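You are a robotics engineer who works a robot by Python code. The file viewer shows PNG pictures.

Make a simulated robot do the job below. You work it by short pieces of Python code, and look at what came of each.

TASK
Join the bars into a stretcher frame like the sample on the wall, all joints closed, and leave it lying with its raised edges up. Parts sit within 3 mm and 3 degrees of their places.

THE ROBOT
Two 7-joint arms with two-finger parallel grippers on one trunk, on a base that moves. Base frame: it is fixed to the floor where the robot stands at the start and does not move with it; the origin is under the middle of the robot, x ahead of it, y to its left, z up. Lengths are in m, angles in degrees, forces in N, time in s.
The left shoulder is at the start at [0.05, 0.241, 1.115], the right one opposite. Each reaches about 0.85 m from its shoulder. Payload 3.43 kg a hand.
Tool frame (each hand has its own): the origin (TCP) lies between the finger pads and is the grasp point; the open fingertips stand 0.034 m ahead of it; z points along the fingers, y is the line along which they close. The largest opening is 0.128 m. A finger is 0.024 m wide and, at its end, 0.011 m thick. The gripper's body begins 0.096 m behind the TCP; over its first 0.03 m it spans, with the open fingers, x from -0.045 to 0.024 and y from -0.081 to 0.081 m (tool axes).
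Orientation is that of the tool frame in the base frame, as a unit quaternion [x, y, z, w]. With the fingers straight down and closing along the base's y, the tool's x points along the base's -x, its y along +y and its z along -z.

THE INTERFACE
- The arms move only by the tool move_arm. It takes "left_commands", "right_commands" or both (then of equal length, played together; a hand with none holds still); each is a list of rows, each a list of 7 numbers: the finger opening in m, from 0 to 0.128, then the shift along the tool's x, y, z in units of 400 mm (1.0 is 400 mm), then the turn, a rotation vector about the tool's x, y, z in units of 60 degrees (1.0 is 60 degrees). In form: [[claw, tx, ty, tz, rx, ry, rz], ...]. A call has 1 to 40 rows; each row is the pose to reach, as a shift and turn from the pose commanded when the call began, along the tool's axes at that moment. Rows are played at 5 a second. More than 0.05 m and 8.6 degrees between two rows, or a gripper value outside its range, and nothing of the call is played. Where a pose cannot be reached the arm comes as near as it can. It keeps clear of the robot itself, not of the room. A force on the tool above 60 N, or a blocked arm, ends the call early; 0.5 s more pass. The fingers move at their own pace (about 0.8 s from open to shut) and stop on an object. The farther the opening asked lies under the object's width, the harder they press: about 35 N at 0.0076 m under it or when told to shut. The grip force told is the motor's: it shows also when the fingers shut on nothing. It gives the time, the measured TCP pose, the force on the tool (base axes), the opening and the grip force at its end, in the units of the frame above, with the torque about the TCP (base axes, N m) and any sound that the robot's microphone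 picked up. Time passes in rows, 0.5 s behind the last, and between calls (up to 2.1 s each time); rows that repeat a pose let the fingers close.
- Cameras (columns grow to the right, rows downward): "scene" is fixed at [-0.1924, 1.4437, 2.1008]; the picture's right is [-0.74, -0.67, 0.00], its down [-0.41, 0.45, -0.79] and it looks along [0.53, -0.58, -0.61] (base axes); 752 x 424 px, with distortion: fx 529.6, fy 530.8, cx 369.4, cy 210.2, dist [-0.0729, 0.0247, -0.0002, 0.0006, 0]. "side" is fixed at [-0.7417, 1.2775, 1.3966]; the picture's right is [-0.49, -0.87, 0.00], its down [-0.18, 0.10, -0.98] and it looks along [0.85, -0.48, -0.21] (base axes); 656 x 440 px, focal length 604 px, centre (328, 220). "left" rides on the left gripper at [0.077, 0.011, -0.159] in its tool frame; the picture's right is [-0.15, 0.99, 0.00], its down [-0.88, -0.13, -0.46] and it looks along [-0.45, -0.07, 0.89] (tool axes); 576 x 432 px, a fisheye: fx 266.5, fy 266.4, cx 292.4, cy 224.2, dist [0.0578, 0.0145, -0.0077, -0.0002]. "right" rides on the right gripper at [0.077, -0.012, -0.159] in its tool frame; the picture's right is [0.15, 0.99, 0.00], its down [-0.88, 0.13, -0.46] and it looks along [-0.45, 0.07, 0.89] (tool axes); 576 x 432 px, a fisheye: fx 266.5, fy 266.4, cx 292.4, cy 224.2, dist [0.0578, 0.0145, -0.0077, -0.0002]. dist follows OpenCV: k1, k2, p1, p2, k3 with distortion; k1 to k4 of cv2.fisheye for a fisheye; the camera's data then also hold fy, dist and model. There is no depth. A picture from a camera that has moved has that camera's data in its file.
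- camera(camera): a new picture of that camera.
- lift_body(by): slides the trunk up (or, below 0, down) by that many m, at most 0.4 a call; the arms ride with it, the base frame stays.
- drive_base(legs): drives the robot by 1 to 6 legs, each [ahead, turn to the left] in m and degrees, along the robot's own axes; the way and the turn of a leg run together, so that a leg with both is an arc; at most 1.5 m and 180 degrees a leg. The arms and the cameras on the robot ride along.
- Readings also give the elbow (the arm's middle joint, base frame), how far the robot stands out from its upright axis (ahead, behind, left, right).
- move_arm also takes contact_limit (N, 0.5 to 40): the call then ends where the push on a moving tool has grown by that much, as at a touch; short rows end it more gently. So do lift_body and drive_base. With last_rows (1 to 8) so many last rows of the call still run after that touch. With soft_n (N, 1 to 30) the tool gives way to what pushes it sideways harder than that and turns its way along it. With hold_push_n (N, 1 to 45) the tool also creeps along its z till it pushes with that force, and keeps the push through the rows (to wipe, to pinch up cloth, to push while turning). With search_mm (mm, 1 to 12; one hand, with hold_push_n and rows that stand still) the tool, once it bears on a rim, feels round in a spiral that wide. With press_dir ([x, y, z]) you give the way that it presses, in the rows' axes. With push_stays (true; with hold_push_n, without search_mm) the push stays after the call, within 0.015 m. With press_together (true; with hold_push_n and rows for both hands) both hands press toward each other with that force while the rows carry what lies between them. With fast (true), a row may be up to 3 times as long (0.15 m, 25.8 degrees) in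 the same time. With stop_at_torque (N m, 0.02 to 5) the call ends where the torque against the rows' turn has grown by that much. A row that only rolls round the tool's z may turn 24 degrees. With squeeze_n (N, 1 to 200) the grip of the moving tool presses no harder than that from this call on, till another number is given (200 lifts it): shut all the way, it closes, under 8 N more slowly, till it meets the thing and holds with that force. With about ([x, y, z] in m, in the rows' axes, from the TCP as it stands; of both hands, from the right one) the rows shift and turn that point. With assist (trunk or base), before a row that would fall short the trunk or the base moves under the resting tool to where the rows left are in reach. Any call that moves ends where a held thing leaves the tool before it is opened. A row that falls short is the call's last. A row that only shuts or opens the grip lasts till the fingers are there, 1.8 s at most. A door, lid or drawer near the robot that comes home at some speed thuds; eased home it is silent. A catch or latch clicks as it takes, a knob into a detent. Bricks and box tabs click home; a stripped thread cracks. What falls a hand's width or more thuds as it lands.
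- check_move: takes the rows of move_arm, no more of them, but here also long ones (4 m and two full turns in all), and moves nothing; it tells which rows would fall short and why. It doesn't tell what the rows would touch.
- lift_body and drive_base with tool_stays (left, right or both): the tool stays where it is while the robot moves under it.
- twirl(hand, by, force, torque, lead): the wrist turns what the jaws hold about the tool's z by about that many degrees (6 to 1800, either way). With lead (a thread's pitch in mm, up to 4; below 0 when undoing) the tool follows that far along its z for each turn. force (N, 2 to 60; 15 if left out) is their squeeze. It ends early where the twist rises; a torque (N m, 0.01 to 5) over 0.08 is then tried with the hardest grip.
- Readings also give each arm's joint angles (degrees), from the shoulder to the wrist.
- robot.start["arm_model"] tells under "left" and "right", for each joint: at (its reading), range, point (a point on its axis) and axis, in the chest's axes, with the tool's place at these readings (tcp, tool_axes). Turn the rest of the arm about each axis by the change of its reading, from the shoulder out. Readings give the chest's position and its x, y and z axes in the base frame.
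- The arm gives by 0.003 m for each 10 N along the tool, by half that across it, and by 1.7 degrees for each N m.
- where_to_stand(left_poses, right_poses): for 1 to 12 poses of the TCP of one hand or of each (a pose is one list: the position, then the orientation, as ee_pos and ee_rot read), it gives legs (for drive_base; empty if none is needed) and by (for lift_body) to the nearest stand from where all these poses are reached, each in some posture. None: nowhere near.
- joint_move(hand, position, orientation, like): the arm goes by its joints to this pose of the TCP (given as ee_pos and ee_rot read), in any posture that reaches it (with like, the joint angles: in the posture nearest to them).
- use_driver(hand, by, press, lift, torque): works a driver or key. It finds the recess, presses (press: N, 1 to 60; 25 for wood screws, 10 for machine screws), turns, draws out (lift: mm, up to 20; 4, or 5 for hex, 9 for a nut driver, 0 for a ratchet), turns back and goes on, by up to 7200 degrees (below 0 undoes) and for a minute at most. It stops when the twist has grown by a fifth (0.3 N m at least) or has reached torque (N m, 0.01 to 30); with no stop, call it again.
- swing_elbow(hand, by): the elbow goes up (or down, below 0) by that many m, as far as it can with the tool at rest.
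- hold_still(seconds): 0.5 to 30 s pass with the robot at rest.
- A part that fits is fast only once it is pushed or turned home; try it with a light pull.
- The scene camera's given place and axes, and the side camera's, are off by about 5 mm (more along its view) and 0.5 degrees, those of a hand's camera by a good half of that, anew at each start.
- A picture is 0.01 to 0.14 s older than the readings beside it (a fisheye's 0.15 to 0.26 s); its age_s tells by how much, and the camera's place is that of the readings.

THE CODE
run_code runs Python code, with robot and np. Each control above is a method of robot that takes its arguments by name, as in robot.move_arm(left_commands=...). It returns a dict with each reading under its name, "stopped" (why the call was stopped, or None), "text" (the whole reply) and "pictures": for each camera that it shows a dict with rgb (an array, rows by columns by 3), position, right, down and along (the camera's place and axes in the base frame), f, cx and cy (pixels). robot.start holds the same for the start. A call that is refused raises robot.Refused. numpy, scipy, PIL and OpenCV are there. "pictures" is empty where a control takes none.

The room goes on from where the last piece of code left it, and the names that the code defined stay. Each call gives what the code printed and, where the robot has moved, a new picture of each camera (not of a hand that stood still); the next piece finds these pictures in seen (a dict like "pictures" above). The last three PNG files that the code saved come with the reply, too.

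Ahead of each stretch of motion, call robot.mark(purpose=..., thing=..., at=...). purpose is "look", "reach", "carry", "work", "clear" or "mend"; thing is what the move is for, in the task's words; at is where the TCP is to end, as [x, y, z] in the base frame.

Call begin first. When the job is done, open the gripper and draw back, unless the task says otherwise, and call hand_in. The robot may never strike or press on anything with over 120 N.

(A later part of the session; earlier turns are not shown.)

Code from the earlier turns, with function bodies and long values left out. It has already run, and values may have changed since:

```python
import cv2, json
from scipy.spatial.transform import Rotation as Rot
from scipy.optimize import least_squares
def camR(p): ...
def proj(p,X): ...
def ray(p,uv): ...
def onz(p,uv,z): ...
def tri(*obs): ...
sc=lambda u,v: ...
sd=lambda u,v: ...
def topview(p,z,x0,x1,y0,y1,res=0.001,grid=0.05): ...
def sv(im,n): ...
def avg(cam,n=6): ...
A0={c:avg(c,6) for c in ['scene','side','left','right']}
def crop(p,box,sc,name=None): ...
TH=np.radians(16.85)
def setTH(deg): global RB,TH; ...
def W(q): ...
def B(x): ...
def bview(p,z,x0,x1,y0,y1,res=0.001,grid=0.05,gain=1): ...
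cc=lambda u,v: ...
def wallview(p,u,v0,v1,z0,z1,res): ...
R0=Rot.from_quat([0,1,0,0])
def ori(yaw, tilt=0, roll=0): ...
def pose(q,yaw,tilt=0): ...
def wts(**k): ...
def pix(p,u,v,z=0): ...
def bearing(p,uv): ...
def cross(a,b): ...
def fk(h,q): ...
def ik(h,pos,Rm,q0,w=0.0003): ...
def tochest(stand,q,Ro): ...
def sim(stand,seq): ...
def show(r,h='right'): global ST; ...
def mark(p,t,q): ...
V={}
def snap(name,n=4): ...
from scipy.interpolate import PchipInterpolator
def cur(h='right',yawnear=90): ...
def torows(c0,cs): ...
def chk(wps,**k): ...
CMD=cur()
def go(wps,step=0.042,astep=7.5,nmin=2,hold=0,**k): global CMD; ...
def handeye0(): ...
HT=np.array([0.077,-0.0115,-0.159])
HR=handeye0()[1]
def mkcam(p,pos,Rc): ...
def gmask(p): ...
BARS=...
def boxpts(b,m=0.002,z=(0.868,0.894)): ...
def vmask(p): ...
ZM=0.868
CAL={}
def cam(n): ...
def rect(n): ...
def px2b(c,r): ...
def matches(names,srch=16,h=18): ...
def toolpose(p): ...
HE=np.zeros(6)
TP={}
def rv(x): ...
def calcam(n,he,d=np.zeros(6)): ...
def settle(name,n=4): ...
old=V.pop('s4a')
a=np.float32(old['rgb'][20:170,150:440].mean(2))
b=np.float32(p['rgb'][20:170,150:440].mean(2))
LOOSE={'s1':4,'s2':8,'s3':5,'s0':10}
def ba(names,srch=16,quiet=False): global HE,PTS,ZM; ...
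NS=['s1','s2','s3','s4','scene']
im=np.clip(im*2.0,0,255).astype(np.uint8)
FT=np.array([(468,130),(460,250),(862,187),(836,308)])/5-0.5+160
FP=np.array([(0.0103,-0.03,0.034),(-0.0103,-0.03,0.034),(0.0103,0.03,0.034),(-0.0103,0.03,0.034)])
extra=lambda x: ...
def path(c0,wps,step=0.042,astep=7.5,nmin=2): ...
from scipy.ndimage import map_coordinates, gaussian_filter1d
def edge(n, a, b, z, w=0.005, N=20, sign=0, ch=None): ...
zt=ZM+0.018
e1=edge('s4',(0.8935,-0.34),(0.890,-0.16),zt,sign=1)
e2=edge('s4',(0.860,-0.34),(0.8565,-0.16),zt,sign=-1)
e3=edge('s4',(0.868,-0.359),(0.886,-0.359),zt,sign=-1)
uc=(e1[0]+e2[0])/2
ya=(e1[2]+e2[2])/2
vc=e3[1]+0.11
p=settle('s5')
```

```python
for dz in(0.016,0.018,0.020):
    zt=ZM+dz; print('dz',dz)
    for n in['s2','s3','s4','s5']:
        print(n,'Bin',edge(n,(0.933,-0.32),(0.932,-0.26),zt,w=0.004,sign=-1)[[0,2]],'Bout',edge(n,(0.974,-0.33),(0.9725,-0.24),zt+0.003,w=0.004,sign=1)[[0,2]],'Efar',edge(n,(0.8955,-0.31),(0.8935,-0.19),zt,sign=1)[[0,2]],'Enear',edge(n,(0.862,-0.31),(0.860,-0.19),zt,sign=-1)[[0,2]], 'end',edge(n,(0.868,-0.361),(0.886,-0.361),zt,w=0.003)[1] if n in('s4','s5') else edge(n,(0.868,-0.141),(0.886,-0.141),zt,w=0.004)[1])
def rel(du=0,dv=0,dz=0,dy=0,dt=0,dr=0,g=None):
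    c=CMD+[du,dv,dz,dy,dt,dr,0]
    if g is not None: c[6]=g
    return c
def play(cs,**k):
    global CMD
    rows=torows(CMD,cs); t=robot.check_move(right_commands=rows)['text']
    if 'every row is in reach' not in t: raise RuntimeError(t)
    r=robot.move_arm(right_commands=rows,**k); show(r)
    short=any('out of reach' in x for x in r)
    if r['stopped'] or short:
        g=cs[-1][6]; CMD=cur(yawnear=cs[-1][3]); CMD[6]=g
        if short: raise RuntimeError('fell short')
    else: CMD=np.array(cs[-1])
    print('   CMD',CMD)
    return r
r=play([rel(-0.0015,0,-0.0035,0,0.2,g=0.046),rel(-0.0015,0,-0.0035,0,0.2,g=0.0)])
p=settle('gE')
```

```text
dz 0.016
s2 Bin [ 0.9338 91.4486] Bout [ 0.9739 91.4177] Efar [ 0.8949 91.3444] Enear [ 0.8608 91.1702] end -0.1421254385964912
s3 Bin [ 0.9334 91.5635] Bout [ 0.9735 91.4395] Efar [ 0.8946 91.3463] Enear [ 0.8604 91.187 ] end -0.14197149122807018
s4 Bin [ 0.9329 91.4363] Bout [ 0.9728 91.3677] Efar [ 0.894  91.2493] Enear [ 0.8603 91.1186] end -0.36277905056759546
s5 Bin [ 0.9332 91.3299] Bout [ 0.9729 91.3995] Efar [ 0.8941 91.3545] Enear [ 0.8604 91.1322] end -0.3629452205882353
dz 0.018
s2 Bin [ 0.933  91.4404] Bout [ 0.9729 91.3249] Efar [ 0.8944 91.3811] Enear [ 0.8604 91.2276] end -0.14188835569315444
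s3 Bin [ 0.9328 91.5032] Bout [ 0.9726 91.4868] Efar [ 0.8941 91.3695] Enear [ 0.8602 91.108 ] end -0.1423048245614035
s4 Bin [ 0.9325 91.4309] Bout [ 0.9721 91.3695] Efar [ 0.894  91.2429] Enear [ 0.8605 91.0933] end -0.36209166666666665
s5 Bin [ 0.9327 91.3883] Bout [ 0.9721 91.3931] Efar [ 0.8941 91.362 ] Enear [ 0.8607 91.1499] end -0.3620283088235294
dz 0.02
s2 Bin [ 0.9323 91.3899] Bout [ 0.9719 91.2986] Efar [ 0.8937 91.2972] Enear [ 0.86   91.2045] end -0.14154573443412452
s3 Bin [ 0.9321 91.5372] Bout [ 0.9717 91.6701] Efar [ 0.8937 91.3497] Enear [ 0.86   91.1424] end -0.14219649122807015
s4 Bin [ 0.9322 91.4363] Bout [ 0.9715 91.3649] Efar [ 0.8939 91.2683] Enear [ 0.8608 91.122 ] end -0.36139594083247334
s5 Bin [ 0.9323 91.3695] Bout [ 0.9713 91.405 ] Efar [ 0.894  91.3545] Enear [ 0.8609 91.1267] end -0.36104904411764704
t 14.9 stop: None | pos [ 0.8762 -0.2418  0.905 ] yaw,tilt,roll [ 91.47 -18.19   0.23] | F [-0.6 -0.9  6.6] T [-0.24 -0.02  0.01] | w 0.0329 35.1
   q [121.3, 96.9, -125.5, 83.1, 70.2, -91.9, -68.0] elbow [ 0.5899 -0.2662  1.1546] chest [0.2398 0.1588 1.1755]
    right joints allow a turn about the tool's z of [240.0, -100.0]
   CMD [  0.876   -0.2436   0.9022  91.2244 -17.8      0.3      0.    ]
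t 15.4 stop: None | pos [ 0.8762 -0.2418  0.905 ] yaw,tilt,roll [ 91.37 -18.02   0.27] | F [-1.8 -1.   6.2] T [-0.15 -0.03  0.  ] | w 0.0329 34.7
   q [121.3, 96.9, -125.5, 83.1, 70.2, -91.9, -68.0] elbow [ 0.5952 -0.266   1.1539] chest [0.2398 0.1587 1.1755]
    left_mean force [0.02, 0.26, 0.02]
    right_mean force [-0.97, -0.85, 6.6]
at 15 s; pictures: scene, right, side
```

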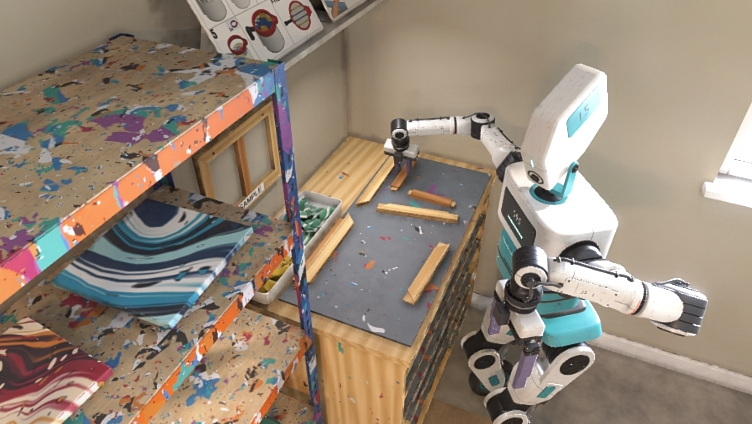

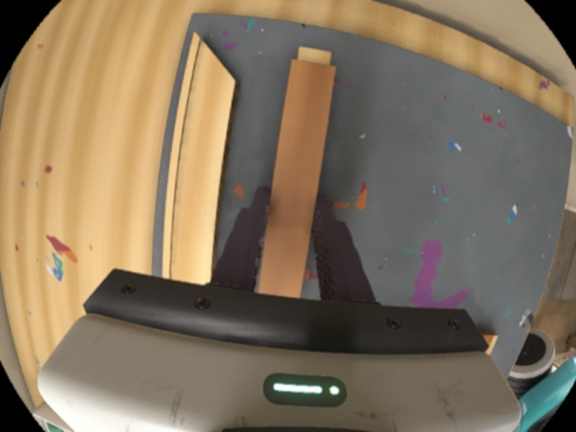

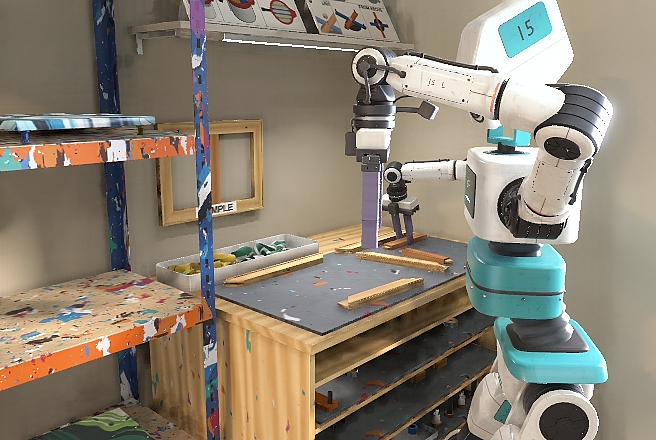

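```python
zt=ZM+0.019
print(edge('s1',(0.926,0.13),(0.926,0.26),zt,w=0.006,sign=-1),edge('s1',(0.926,0.38),(0.926,0.43),zt,w=0.006,sign=-1))
m1=edge('s1',(0.932,0.113),(0.956,0.089),zt,w=0.006,sign=1); m2=edge('s1',(0.932,0.445),(0.956,0.469),zt,w=0.006,sign=-1); print(m1,m2)
vA=((m1[1]+m1[0])+(m2[1]-m2[0]))/2; print(vA)
mark('carry','cross brace',[0.778,vA,0.911])
wp=[rel(0,0.004,0.04),[0.83,-0.08,0.975,122,-18,0,0],[0.778,vA-0.05,0.955,174,-18,0,0],[0.778,vA,0.911,180,-18,0,0]]
r=go(wp); p=settle('e1')
sv(bview(cam('e1'),zt,0.75,1.02,0.05,0.51,0.00035),'a.png')
```

```text
[ 0.922   0.195  90.3439  0.1233] [ 0.9213  0.405  90.113   0.0508]
[  0.944    0.101  -43.5702   0.3608] [ 0.9406  0.4604 45.4172  0.1728]
0.28241532575313105
t 19.7 stop: None | pos [0.777  0.2822 0.9117] yaw,tilt,roll [-179.75  -17.69   -0.12] | F [-0.2 -0.4 -0.5] T [ 0.01 -0.   -0.02] | w 0.0329 34.7
   q [103.3, 37.3, -114.6, 103.5, 78.7, -75.3, -76.6] elbow [ 0.7267 -0.0037  1.2275] chest [0.2406 0.158  1.1757]
    right joints allow a turn about the tool's z of [250.0, -90.0]
t 20.2 stop: None | pos [0.777  0.2822 0.9118] yaw,tilt,roll [-179.75  -17.69   -0.12] | F [ 0.1 -0.8 -1.1] T [0.01 0.03 0.03] | w 0.0329 34.9
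   q [103.3, 37.3, -114.5, 103.5, 78.8, -75.4, -76.6] elbow [ 0.7267 -0.0037  1.2275] chest [0.2407 0.158  1.1756]
    left_mean force [-0.18, -0.34, -0.07]
    right_mean force [0.13, 0.32, -1.21]
at 20 s; pictures: scene, right, side, a.png
```

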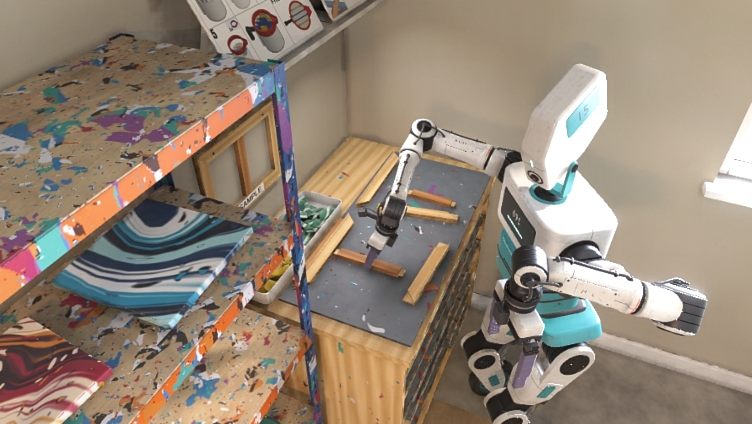

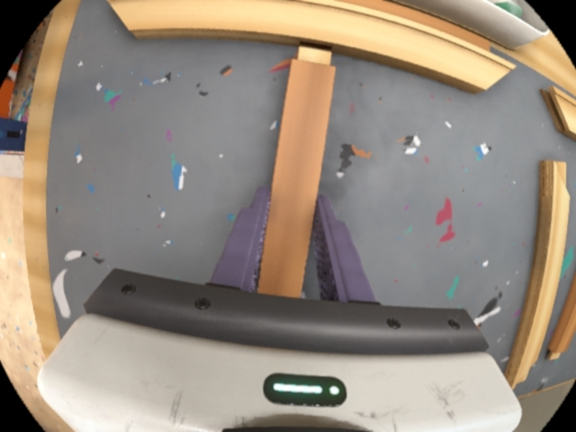

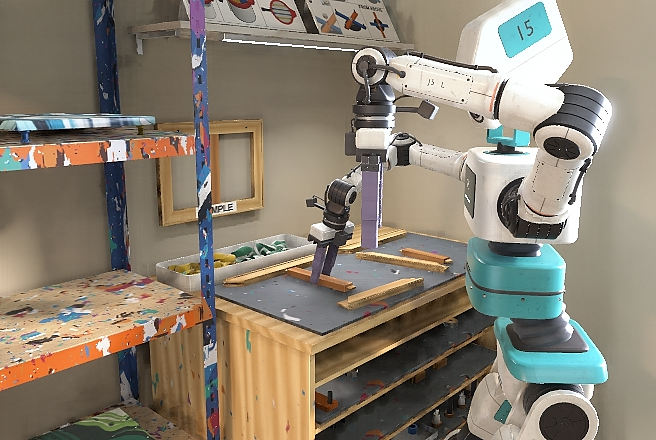

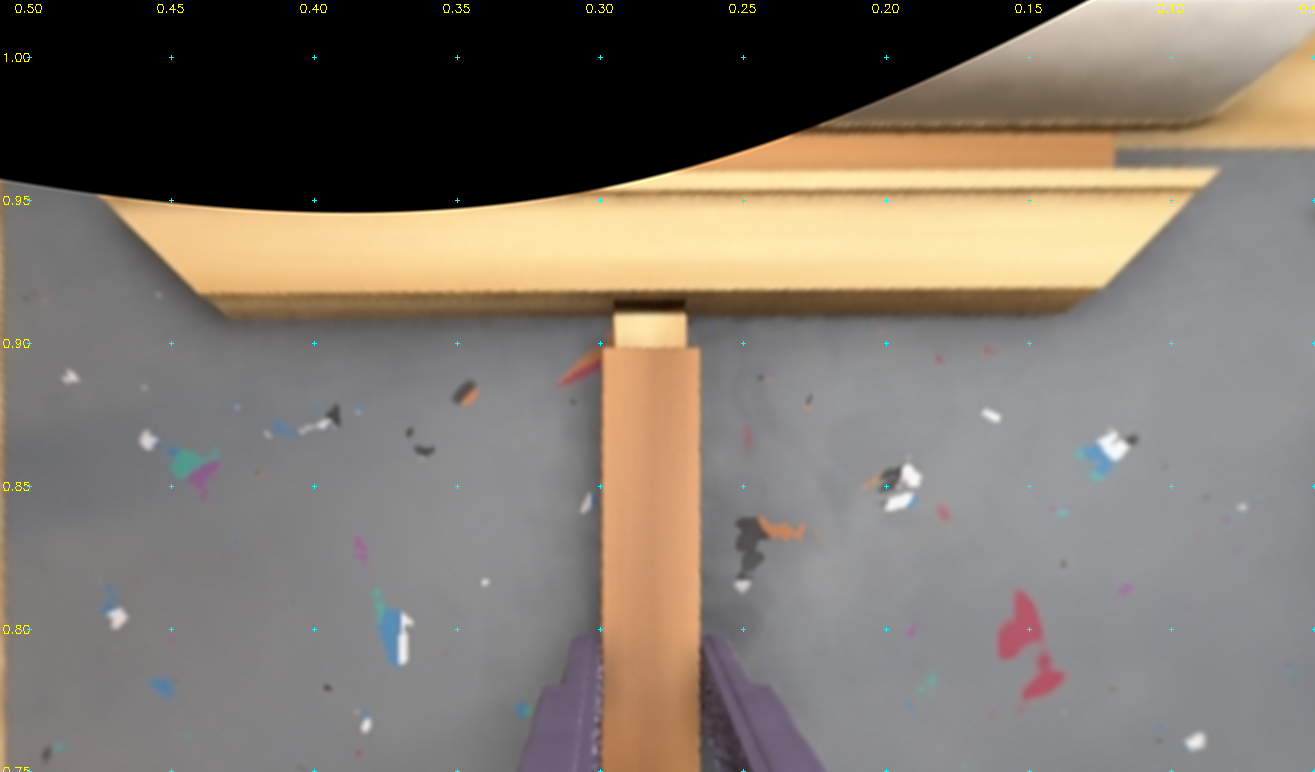

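```python
vmask(V['gE']); BARS['E']=(0.787,0.282,0,0.26,0.04)
for n in['s4','s5','gE','e1']: LOOSE[n]=1.6
LOOSE['s1']=2
NS+=['gE','e1']; ba(NS,14)
p=cam('e1'); zt=ZM+0.018
def measA(n,vA=0.2824,ui=0.92,gap=(0.25,0.315)):
    zt=ZM+0.018
    a=edge(n,(ui,vA-0.15),(ui,gap[0]),zt,w=0.004,sign=-1); b=edge(n,(ui,gap[1]),(ui,vA+0.15),zt,w=0.004,sign=-1)
    m1=edge(n,(ui+0.004,vA-0.164),(ui+0.026,vA-0.186),zt,w=0.005,sign=1); m2=edge(n,(ui+0.004,vA+0.164),(ui+0.024,vA+0.184),zt,w=0.005,sign=-1)
    k=(b[0]-a[0])/(b[1]-a[1]); uin=lambda v:a[0]+k*(v-a[1])
    c1=m1[1]+(m1[0]-uin(m1[1])); c2=m2[1]-(m2[0]-uin(m2[1]))
    print('A',a,b,'ang',-np.degrees(k),'corners',c1,c2,'len',c2-c1,'mid',(c1+c2)/2,uin((c1+c2)/2))
measA('e1')
for n in ['gE','e1']:
    t,R=CAL[n]['T']; e=(Rot.from_euler('z',-TH)*Rot.from_matrix(R)*R0.inv()).as_euler('ZYX',degrees=True); print(n,B(t),e*[1,-1,-1])
dz=0.0067
print(edge('e1',(0.81,0.2992),(0.89,0.2992),zt+dz,w=0.003,sign=-1),edge('e1',(0.81,0.2655),(0.89,0.2655),zt+dz,w=0.003,sign=1))
print('tenon',edge('e1',(0.902,0.295),(0.908,0.295),zt+dz-0.005,w=0.003,sign=-1,N=6),edge('e1',(0.902,0.27),(0.908,0.27),zt+dz-0.005,w=0.003,sign=1,N=6),edge('e1',(0.91,0.275),(0.91,0.29),zt+dz-0.005,w=0.003,sign=1))
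print('mortise',edge('e1',(0.9165,0.295),(0.918,0.295),zt-0.006,w=0.003,sign=1,N=6),edge('e1',(0.9165,0.27),(0.918,0.27),zt-0.006,w=0.003,sign=-1,N=6))
sv(np.hstack([crop(V['gE'],(275,25,355,85),8),crop(V['e1'],(275,25,355,85),8)]),'a.png')
```

```text
tracks 84 HE mm [0.4048 0.4729 3.5685] deg [ 0.0152  0.2228 -0.461 ] ZM 0.8644 sd [0.6422 0.3999 1.295 ] [0.078  0.0945 0.1007] 1.451092067920222
  s1 37 rms 0.53 [-0.25  0.52  0.14] [ 0.02  0.09 -0.01]
  s2 38 rms 0.08 [-3.13  4.62  1.18] [ 0.29  0.19 -0.4 ]
  s3 34 rms 0.07 [-1.   -0.42 -0.64] [ 0.14  0.1  -0.05]
  s4 22 rms 0.1 [ 0.11 -0.33  0.18] [-0.03  0.01  0.03]
  scene 4 rms 0.56 [-0.9  -0.24 -0.13] [-0.07  0.25  0.01]
  s5 29 rms 0.05 [-0.5   0.61 -0.41] [ 0.06 -0.07  0.02]
  gE 32 rms 0.05 [ 0.42 -0.2   0.04] [-0.    0.03  0.01]
  e1 31 rms 0.06 [ 0.36 -0.55  0.12] [-0.02 -0.03  0.03]
A [ 0.921   0.1912 90.5992  0.0503] [ 0.9192  0.3737 90.541   0.0861] ang 0.5666788055951606 corners 0.1219958148434552 0.4422022468994854 len 0.32020643205603017 mid 0.2820990308714703 0.9201259712289152
gE [ 0.8763 -0.2419  0.9053] [ 91.4274 -18.1101   0.221 ]
e1 [0.7775 0.2823 0.9112] [-179.7905  -17.7634   -0.1418]
[0.85   0.2986 0.0522 0.0631] [0.85   0.2653 0.2926 0.0808]
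tenon [0.905  0.2948 3.4064 0.0309] [0.905  0.2695 0.6821 0.0282] [ 0.9112  0.2825 90.3492  0.0288]
mortise [  0.9173   0.2953 -32.1523   0.2575] [  0.9173   0.2699 -62.7649   0.4311]
at 20 s; pictures: a.png
```

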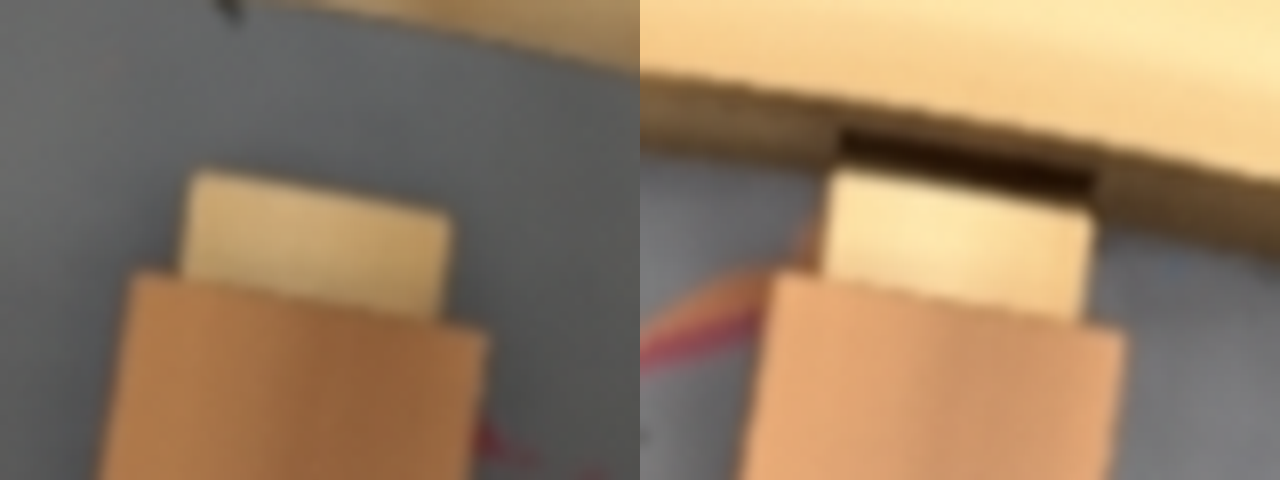

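```python
def loc(n,refs):
    # pose of a new view against the mat, from views already adjusted
    tr=[t for t in matches(refs+[n],12) if n in t[1]]
    P=[];ob=[]
    for _,t in tr:
        ks=[k for k in t if k!=n]; X=[onz(cam(k),t[k],ZM) for k in ks]; w=[np.linalg.norm(x-cam(k)['position'])**-4 for x,k in zip(X,ks)]
        P.append(np.average(X,0,w)); ob.append(t[n])
    P=np.array(P); ob=np.array(ob); sp=np.r_[[0.0007]*3,[np.radians(0.13)]*3]
    def f(d):
        e=(proj(calcam(n,HE,d),P)-ob).ravel()/0.25; return np.r_[d/sp,e/(1+(e/2.5)**2)**0.25]
    d=least_squares(f,np.zeros(6),x_scale=0.001).x; CAL[n]=calcam(n,HE,d)
    print('loc',n,len(P),'rms',np.sqrt(np.mean((proj(CAL[n],P)-ob)**2)).round(2),'d',np.round(B(d[:3])*1e3,2),np.round(np.degrees(B(d[3:])),2),'->',tp(n))
def tp(n):
    t,R=CAL[n]['T']; e=(Rot.from_euler('z',-TH)*Rot.from_matrix(R)*R0.inv()).as_euler('ZYX',degrees=True)*[1,-1,-1]
    if e[0]<-135: e[0]+=360
    return np.r_[B(t),e]
r=go([rel(0.0065,-0.0004,-0.0058,0.35,-0.35,0.2)],step=0.006); p=settle('e2'); loc('e2',['e1'])
measA('e2')
print(edge('e2',(0.81,0.2992),(0.89,0.2992),zt,w=0.003,sign=-1),edge('e2',(0.81,0.2655),(0.89,0.2655),zt,w=0.003,sign=1))
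print('tenon',edge('e2',(0.908,0.295),(0.915,0.295),zt-0.005,w=0.003,sign=-1,N=6),edge('e2',(0.908,0.27),(0.915,0.27),zt-0.005,w=0.003,sign=1,N=6))
sv(np.hstack([crop(V['e1'],(275,15,355,85),8),crop(V['e2'],(275,15,355,85),8)]),'a.png')
```

```text
t 21.2 stop: None | pos [0.7834 0.2805 0.9055] yaw,tilt,roll [-179.42  -18.08    0.12] | F [-1.4  0.9  0.6] T [ 0.04 -0.04 -0.03] | w 0.0329 34.6
   q [102.6, 37.8, -114.9, 103.0, 77.6, -74.4, -77.4] elbow [ 0.7262 -0.0039  1.2234] chest [0.2405 0.158  1.1756]
    right joints allow a turn about the tool's z of [250.0, -90.0]
t 21.7 stop: None | pos [0.7834 0.2804 0.9055] yaw,tilt,roll [-179.42  -18.08    0.12] | F [-1.2  0.7  1.2] T [ 0.08  0.05 -0.03] | w 0.0329 35.3
   q [102.7, 37.8, -114.9, 103.1, 77.5, -74.3, -77.4] elbow [ 0.7262 -0.0039  1.2234] chest [0.2405 0.158  1.1756]
    left_mean force [-0.45, -0.11, 0.07]
    right_mean force [-0.63, 0.33, 0.77]
loc e2 55 rms 0.1 d [-0.2   0.59  0.61] [ 0.08 -0.05  0.  ] -> [  0.7836   0.2813   0.906  180.5731 -18.2033   0.2091]
A [ 0.921   0.1912 90.6048  0.0577] [ 0.9192  0.3737 90.6205  0.0749] ang 0.5855157742021853 corners 0.12200693007370525 0.44209779160973334 len 0.32009086153602806 mid 0.2820523608417193 0.920086563545371
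[0.85   0.2984 0.6047 0.068 ] [0.85   0.2647 0.6219 0.0651]
tenon [0.9115 0.295  3.1539 0.0264] [0.9115 0.2694 0.     0.    ]
at 22 s; pictures: scene, right, side, a.png
```

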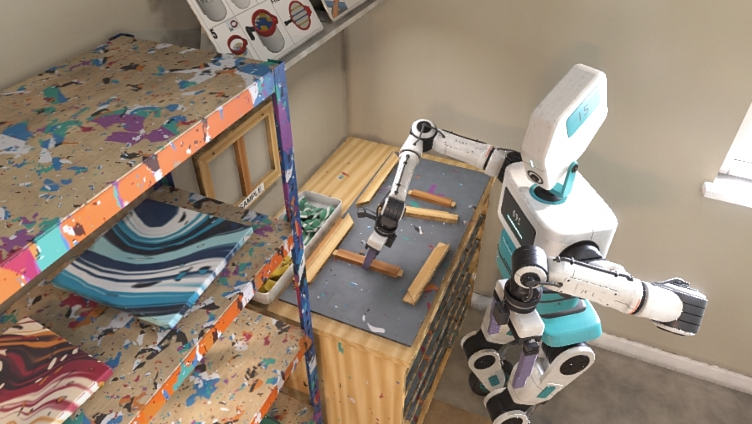

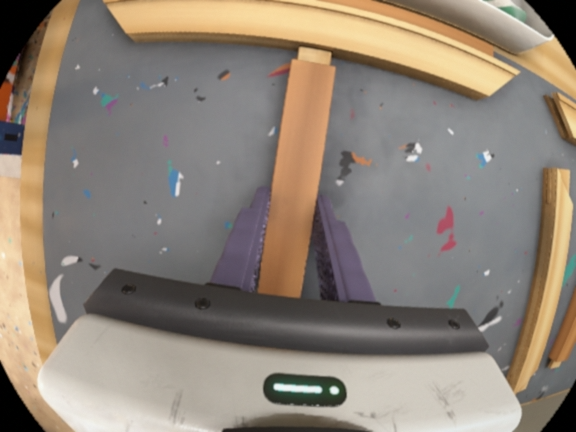

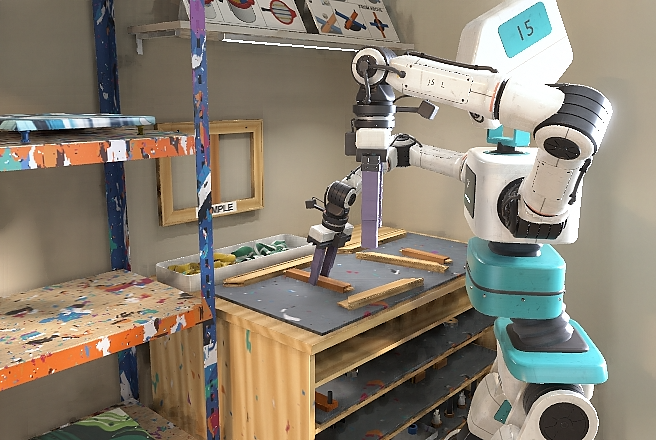

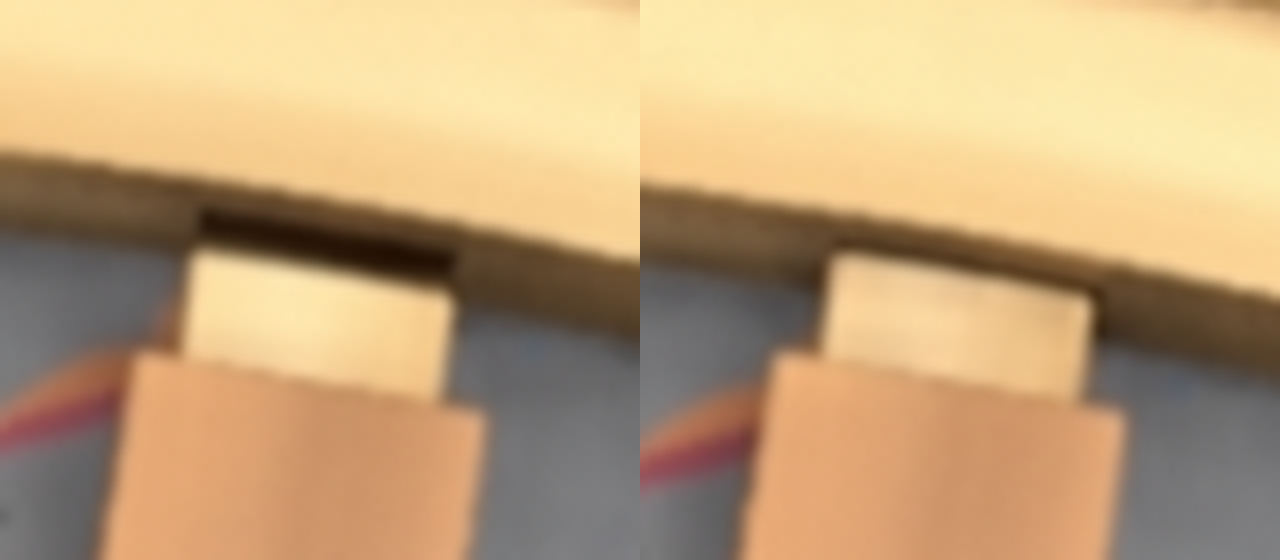

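```python
AA=0.58
def along(d,**k): return rel(d*np.cos(np.radians(AA)),d*np.sin(np.radians(AA))+k.pop('dv',0),**k)
mark('work','cross brace',[0.800,0.2815,0.9055])
r=play([along(d,dz=-0.0002) for d in np.arange(1,17)*0.0015],contact_limit=30); print(r['text'][:300])
p=settle('e3'); loc('e3',['e1','e2']); measA('e3')
sv(bview(cam('e3'),zt,0.85,1.0,0.05,0.51,0.00035),'a.png')
sv(np.hstack([crop(V['e2'],(275,15,355,85),8),crop(V['e3'],(275,15,355,85),8)]),'b.png')
```

```text
t 25.1 stop: None | pos [0.802  0.2809 0.9058] yaw,tilt,roll [-179.28  -17.82   -0.09] | F [-10.8  -2.    0.6] T [-0.04 -0.03 -0.13] | w 0.0329 35.4
   q [102.0, 37.8, -114.5, 99.1, 78.5, -73.8, -81.3] elbow [ 0.7294 -0.0073  1.2217] chest [0.2386 0.1574 1.1759]
    right joints allow a turn about the tool's z of [260.0, -90.0]
   CMD [  0.8085   0.2823   0.905  180.35   -18.35     0.2      0.    ]
time_s: 25.1
left_ee_pos: [0.0583, 0.741, 1.1943]
left_ee_rot: [-0.448, 0.894, 0.0, 0.002]
left_wrist_force: [-0.4, -0.1, 0.0]
left_ft_torque: [0.01, 0.02, -0.03]
left_width: 0.1281
left_grasp_force: 0.1
left_joint angles: [0.9, 123.6, 21.7, 100.2, 128.0, -102.7, 20.9]
left_elbow: [-0.1779, 0.571, 1
t 25.6 stop: None | pos [0.8021 0.2808 0.906 ] yaw,tilt,roll [-179.28  -17.82   -0.09] | F [-10.5  -1.8   0.8] T [-0.03 -0.01 -0.08] | w 0.0329 34.6
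   q [102.0, 37.8, -114.4, 99.0, 78.6, -73.8, -81.5] elbow [ 0.7294 -0.0073  1.2217] chest [0.2386 0.1575 1.1759]
    left_mean force [-0.34, -0.2, -0.32]
    right_mean force [-9.91, -4.89, 1.21]
loc e3 49 rms 0.1 d [-0.65  0.74  0.94] [ 0.08 -0.03 -0.03] -> [  0.8016   0.2821   0.9066 180.6051 -17.8907   0.0049]
A [ 0.9229  0.1912 90.387   0.0632] [ 0.9212  0.3737 90.5849  0.0443] ang 0.5195863840775639 corners 0.1229324943232216 0.4429072696515195 len 0.3199747753282979 mid 0.28291988198737056 0.922038238878416
at 26 s; pictures: scene, right, side, a.png, b.png
```

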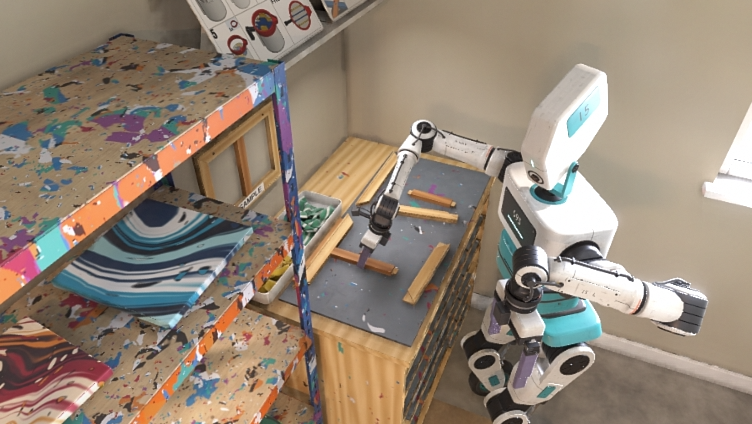

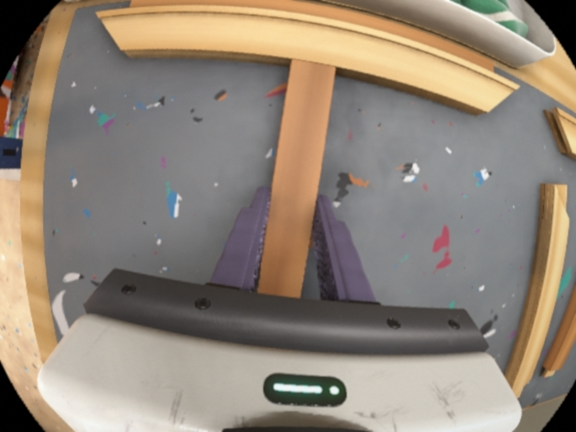

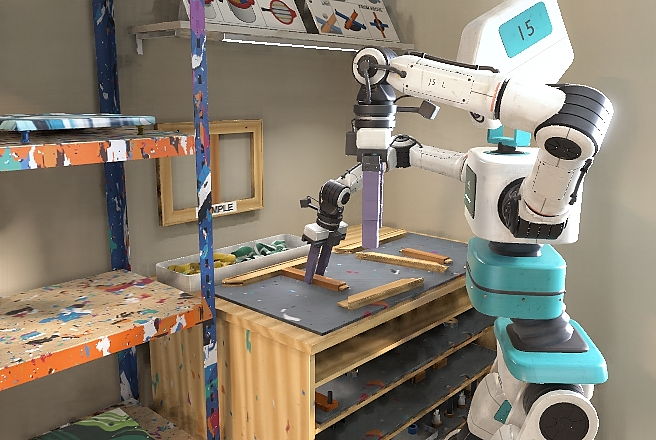

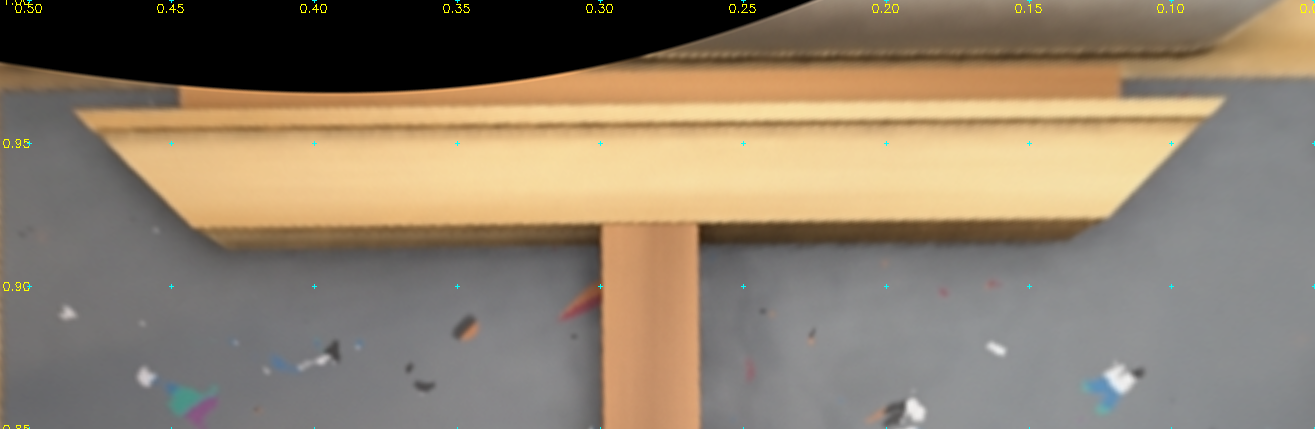

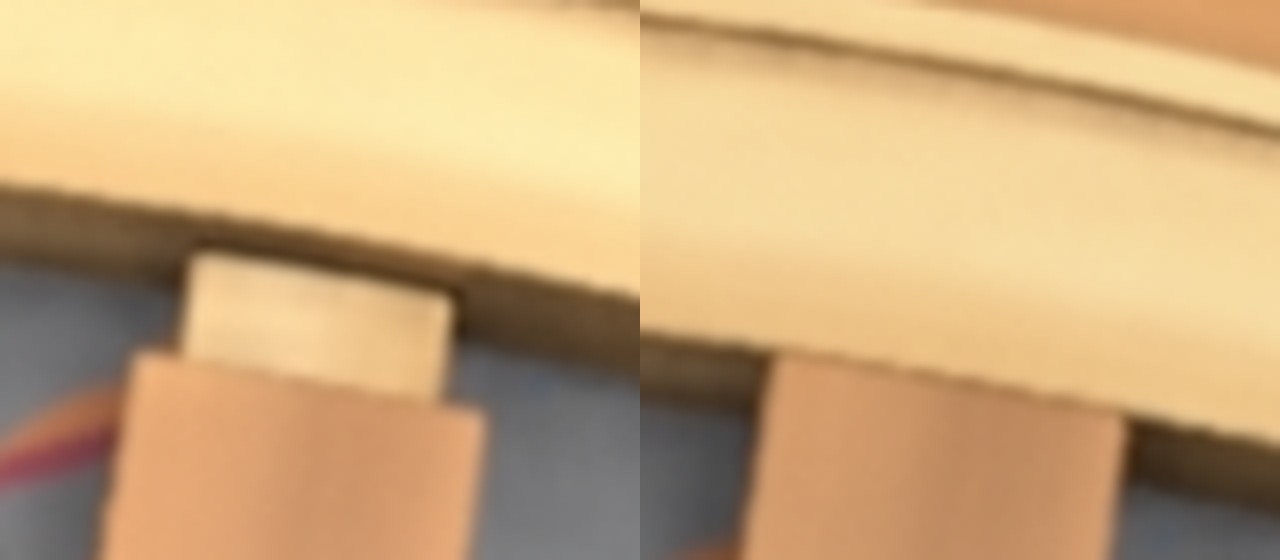

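```python
r=play([along(d,dv=-d*0.15) for d in np.arange(1,5)*0.0016],contact_limit=20)
back=CMD[0]-0.7985
r=play([along(-d*back,dv=0.001*d) for d in (0.3,0.6,0.85,1.0)])
p=settle('e4'); loc('e4',['e1','e2']); measA('e4')
sv(np.hstack([crop(V['e3'],(275,15,355,85),8),crop(V['e4'],(275,15,355,85),8)]),'b.png')
```

```text
t 26.7 stop: None | pos [0.808  0.2811 0.9059] yaw,tilt,roll [-179.52  -17.35   -0.1 ] | F [-9.   0.   0.5] T [-0.    0.32 -0.22] | w 0.0329 34.8
   q [101.7, 37.9, -114.1, 97.4, 79.2, -73.5, -83.1] elbow [ 0.7289 -0.0038  1.2193] chest [0.2387 0.1577 1.1758]
    right joints allow a turn about the tool's z of [260.0, -90.0]
   CMD [  0.8149   0.2814   0.905  180.35   -18.35     0.2      0.    ]
t 27.8 stop: None | pos [0.7985 0.2822 0.9059] yaw,tilt,roll [-179.43  -17.97    0.14] | F [ 0.5 -0.3  1.9] T [ 0.    0.11 -0.02] | w 0.0329 35.2
   q [101.8, 37.9, -114.1, 100.1, 77.9, -74.2, -80.3] elbow [ 0.729  -0.0057  1.2194] chest [0.241  0.156  1.1749]
    right joints allow a turn about the tool's z of [260.0, -90.0]
   CMD [  0.7985   0.2822   0.905  180.35   -18.35     0.2      0.    ]
t 28.3 stop: None | pos [0.7985 0.2822 0.9059] yaw,tilt,roll [-179.43  -17.97    0.14] | F [-0.5 -0.6  1.9] T [-0.01 -0.01  0.  ] | w 0.0329 35.0
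   q [101.8, 37.9, -114.1, 100.1, 77.9, -74.2, -80.2] elbow [ 0.729  -0.0057  1.2194] chest [0.241  0.1559 1.1749]
    left_mean force [0.06, 0.1, 0.13]
    right_mean force [0.87, -0.53, 2.59]
loc e4 10 rms 0.32 d [-4.95 -0.64 -0.11] [-0.02  0.22 -0.05] -> [  0.7928   0.2817   0.9053 180.5471 -17.7589   0.1049]
A [ 0.9182  0.1912 90.0619  0.0528] [ 0.9181  0.3737 90.0488  0.0754] ang 0.04866216890152705 corners 0.12291245760804774 0.44099641104129605 len 0.3180839534332483 mid 0.2819544343246719 0.9181579208913955
at 28 s; pictures: scene, right, side, b.png
```

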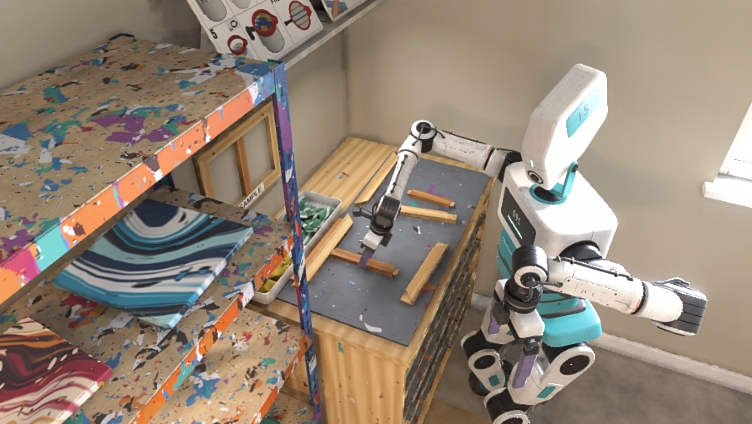

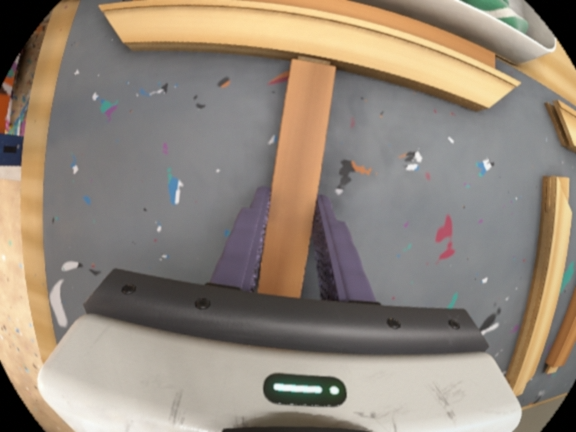

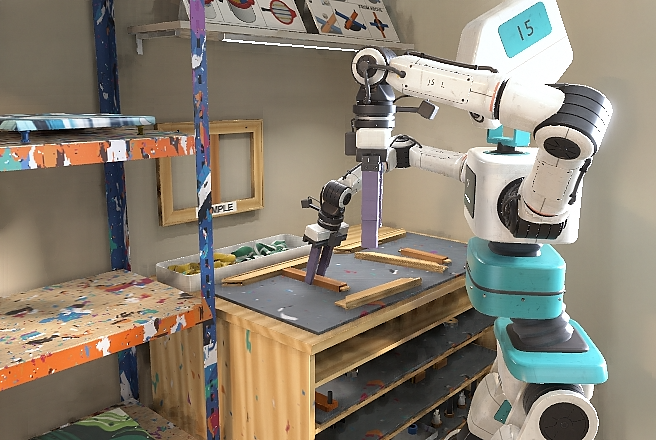

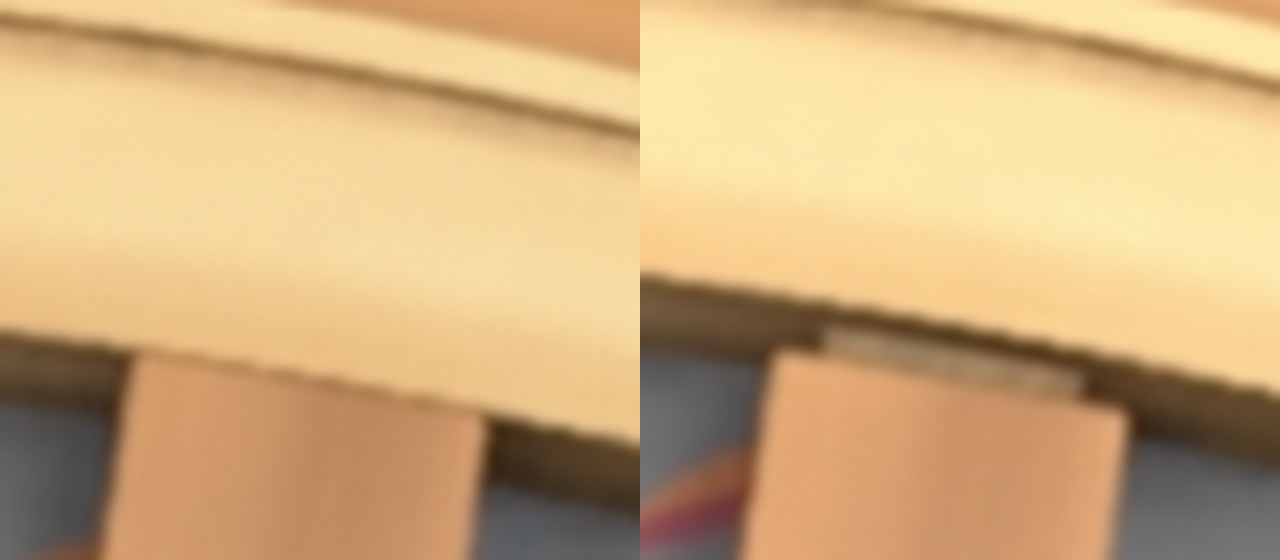

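```python
A1={c:avg(c,3) for c in ['scene','side']}
def blend(a,b):
    o=np.array(a).copy(); o[...,0]=a.mean(2); o[...,1]=b.mean(2); o[...,2]=b.mean(2); return o
sv(blend(bview(A0['scene'],ZM,0.45,1.25,-0.5,0.65,0.0009),bview(A1['scene'],ZM,0.45,1.25,-0.5,0.65,0.0009)),'a.png')
CAL['e4']=calcam('e4',HE)
sv(np.vstack([bview(cam(n),ZM,0.83,1.05,-0.05,0.6,0.0005) for n in('e2','e4')]),'b.png')
sv(np.vstack([crop(A0['side'],(150,220,530,350),3.5),crop(A1['side'],(150,220,530,350),3.5)]),'c.png')
def boardshift(n,refs,srch=30):
    tr=[t for t in matches(refs+[n],srch) if n in t[1]]
    P=np.array([B(np.mean([onz(cam(k),t[k],ZM) for k in t if k!=n],0))[:2] for _,t in tr]); Q=np.array([B(onz(cam(n),t[n],ZM))[:2] for _,t in tr])
    c=np.array([0.94,0.282])
    f=lambda x:((P-c)@np.array([[np.cos(x[2]),np.sin(x[2])],[-np.sin(x[2]),np.cos(x[2])]])+c+x[:2]-Q).ravel()
    s=least_squares(f,np.zeros(3),loss='cauchy',f_scale=0.001); print('board',n,len(P),s.x[:2]*1e3,np.degrees(s.x[2]),np.median(np.abs(s.fun))*1e3); return s.x
boardshift('e4',['e2']); measA('e4',ui=0.925)
```

```text
board e4 49 [ 7.0236 -0.6196] -0.38077074915290005 0.18503713172661473
A [ 0.9236  0.1912 90.0814  0.0656] [ 0.9234  0.3737 90.1025  0.0801] ang 0.07220837966034284 corners 0.12321655553368928 0.44233022934282284 len 0.3191136738091336 mid 0.28277339243825605 0.9235095924369272
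at 28 s; pictures: a.png, b.png, c.png
```

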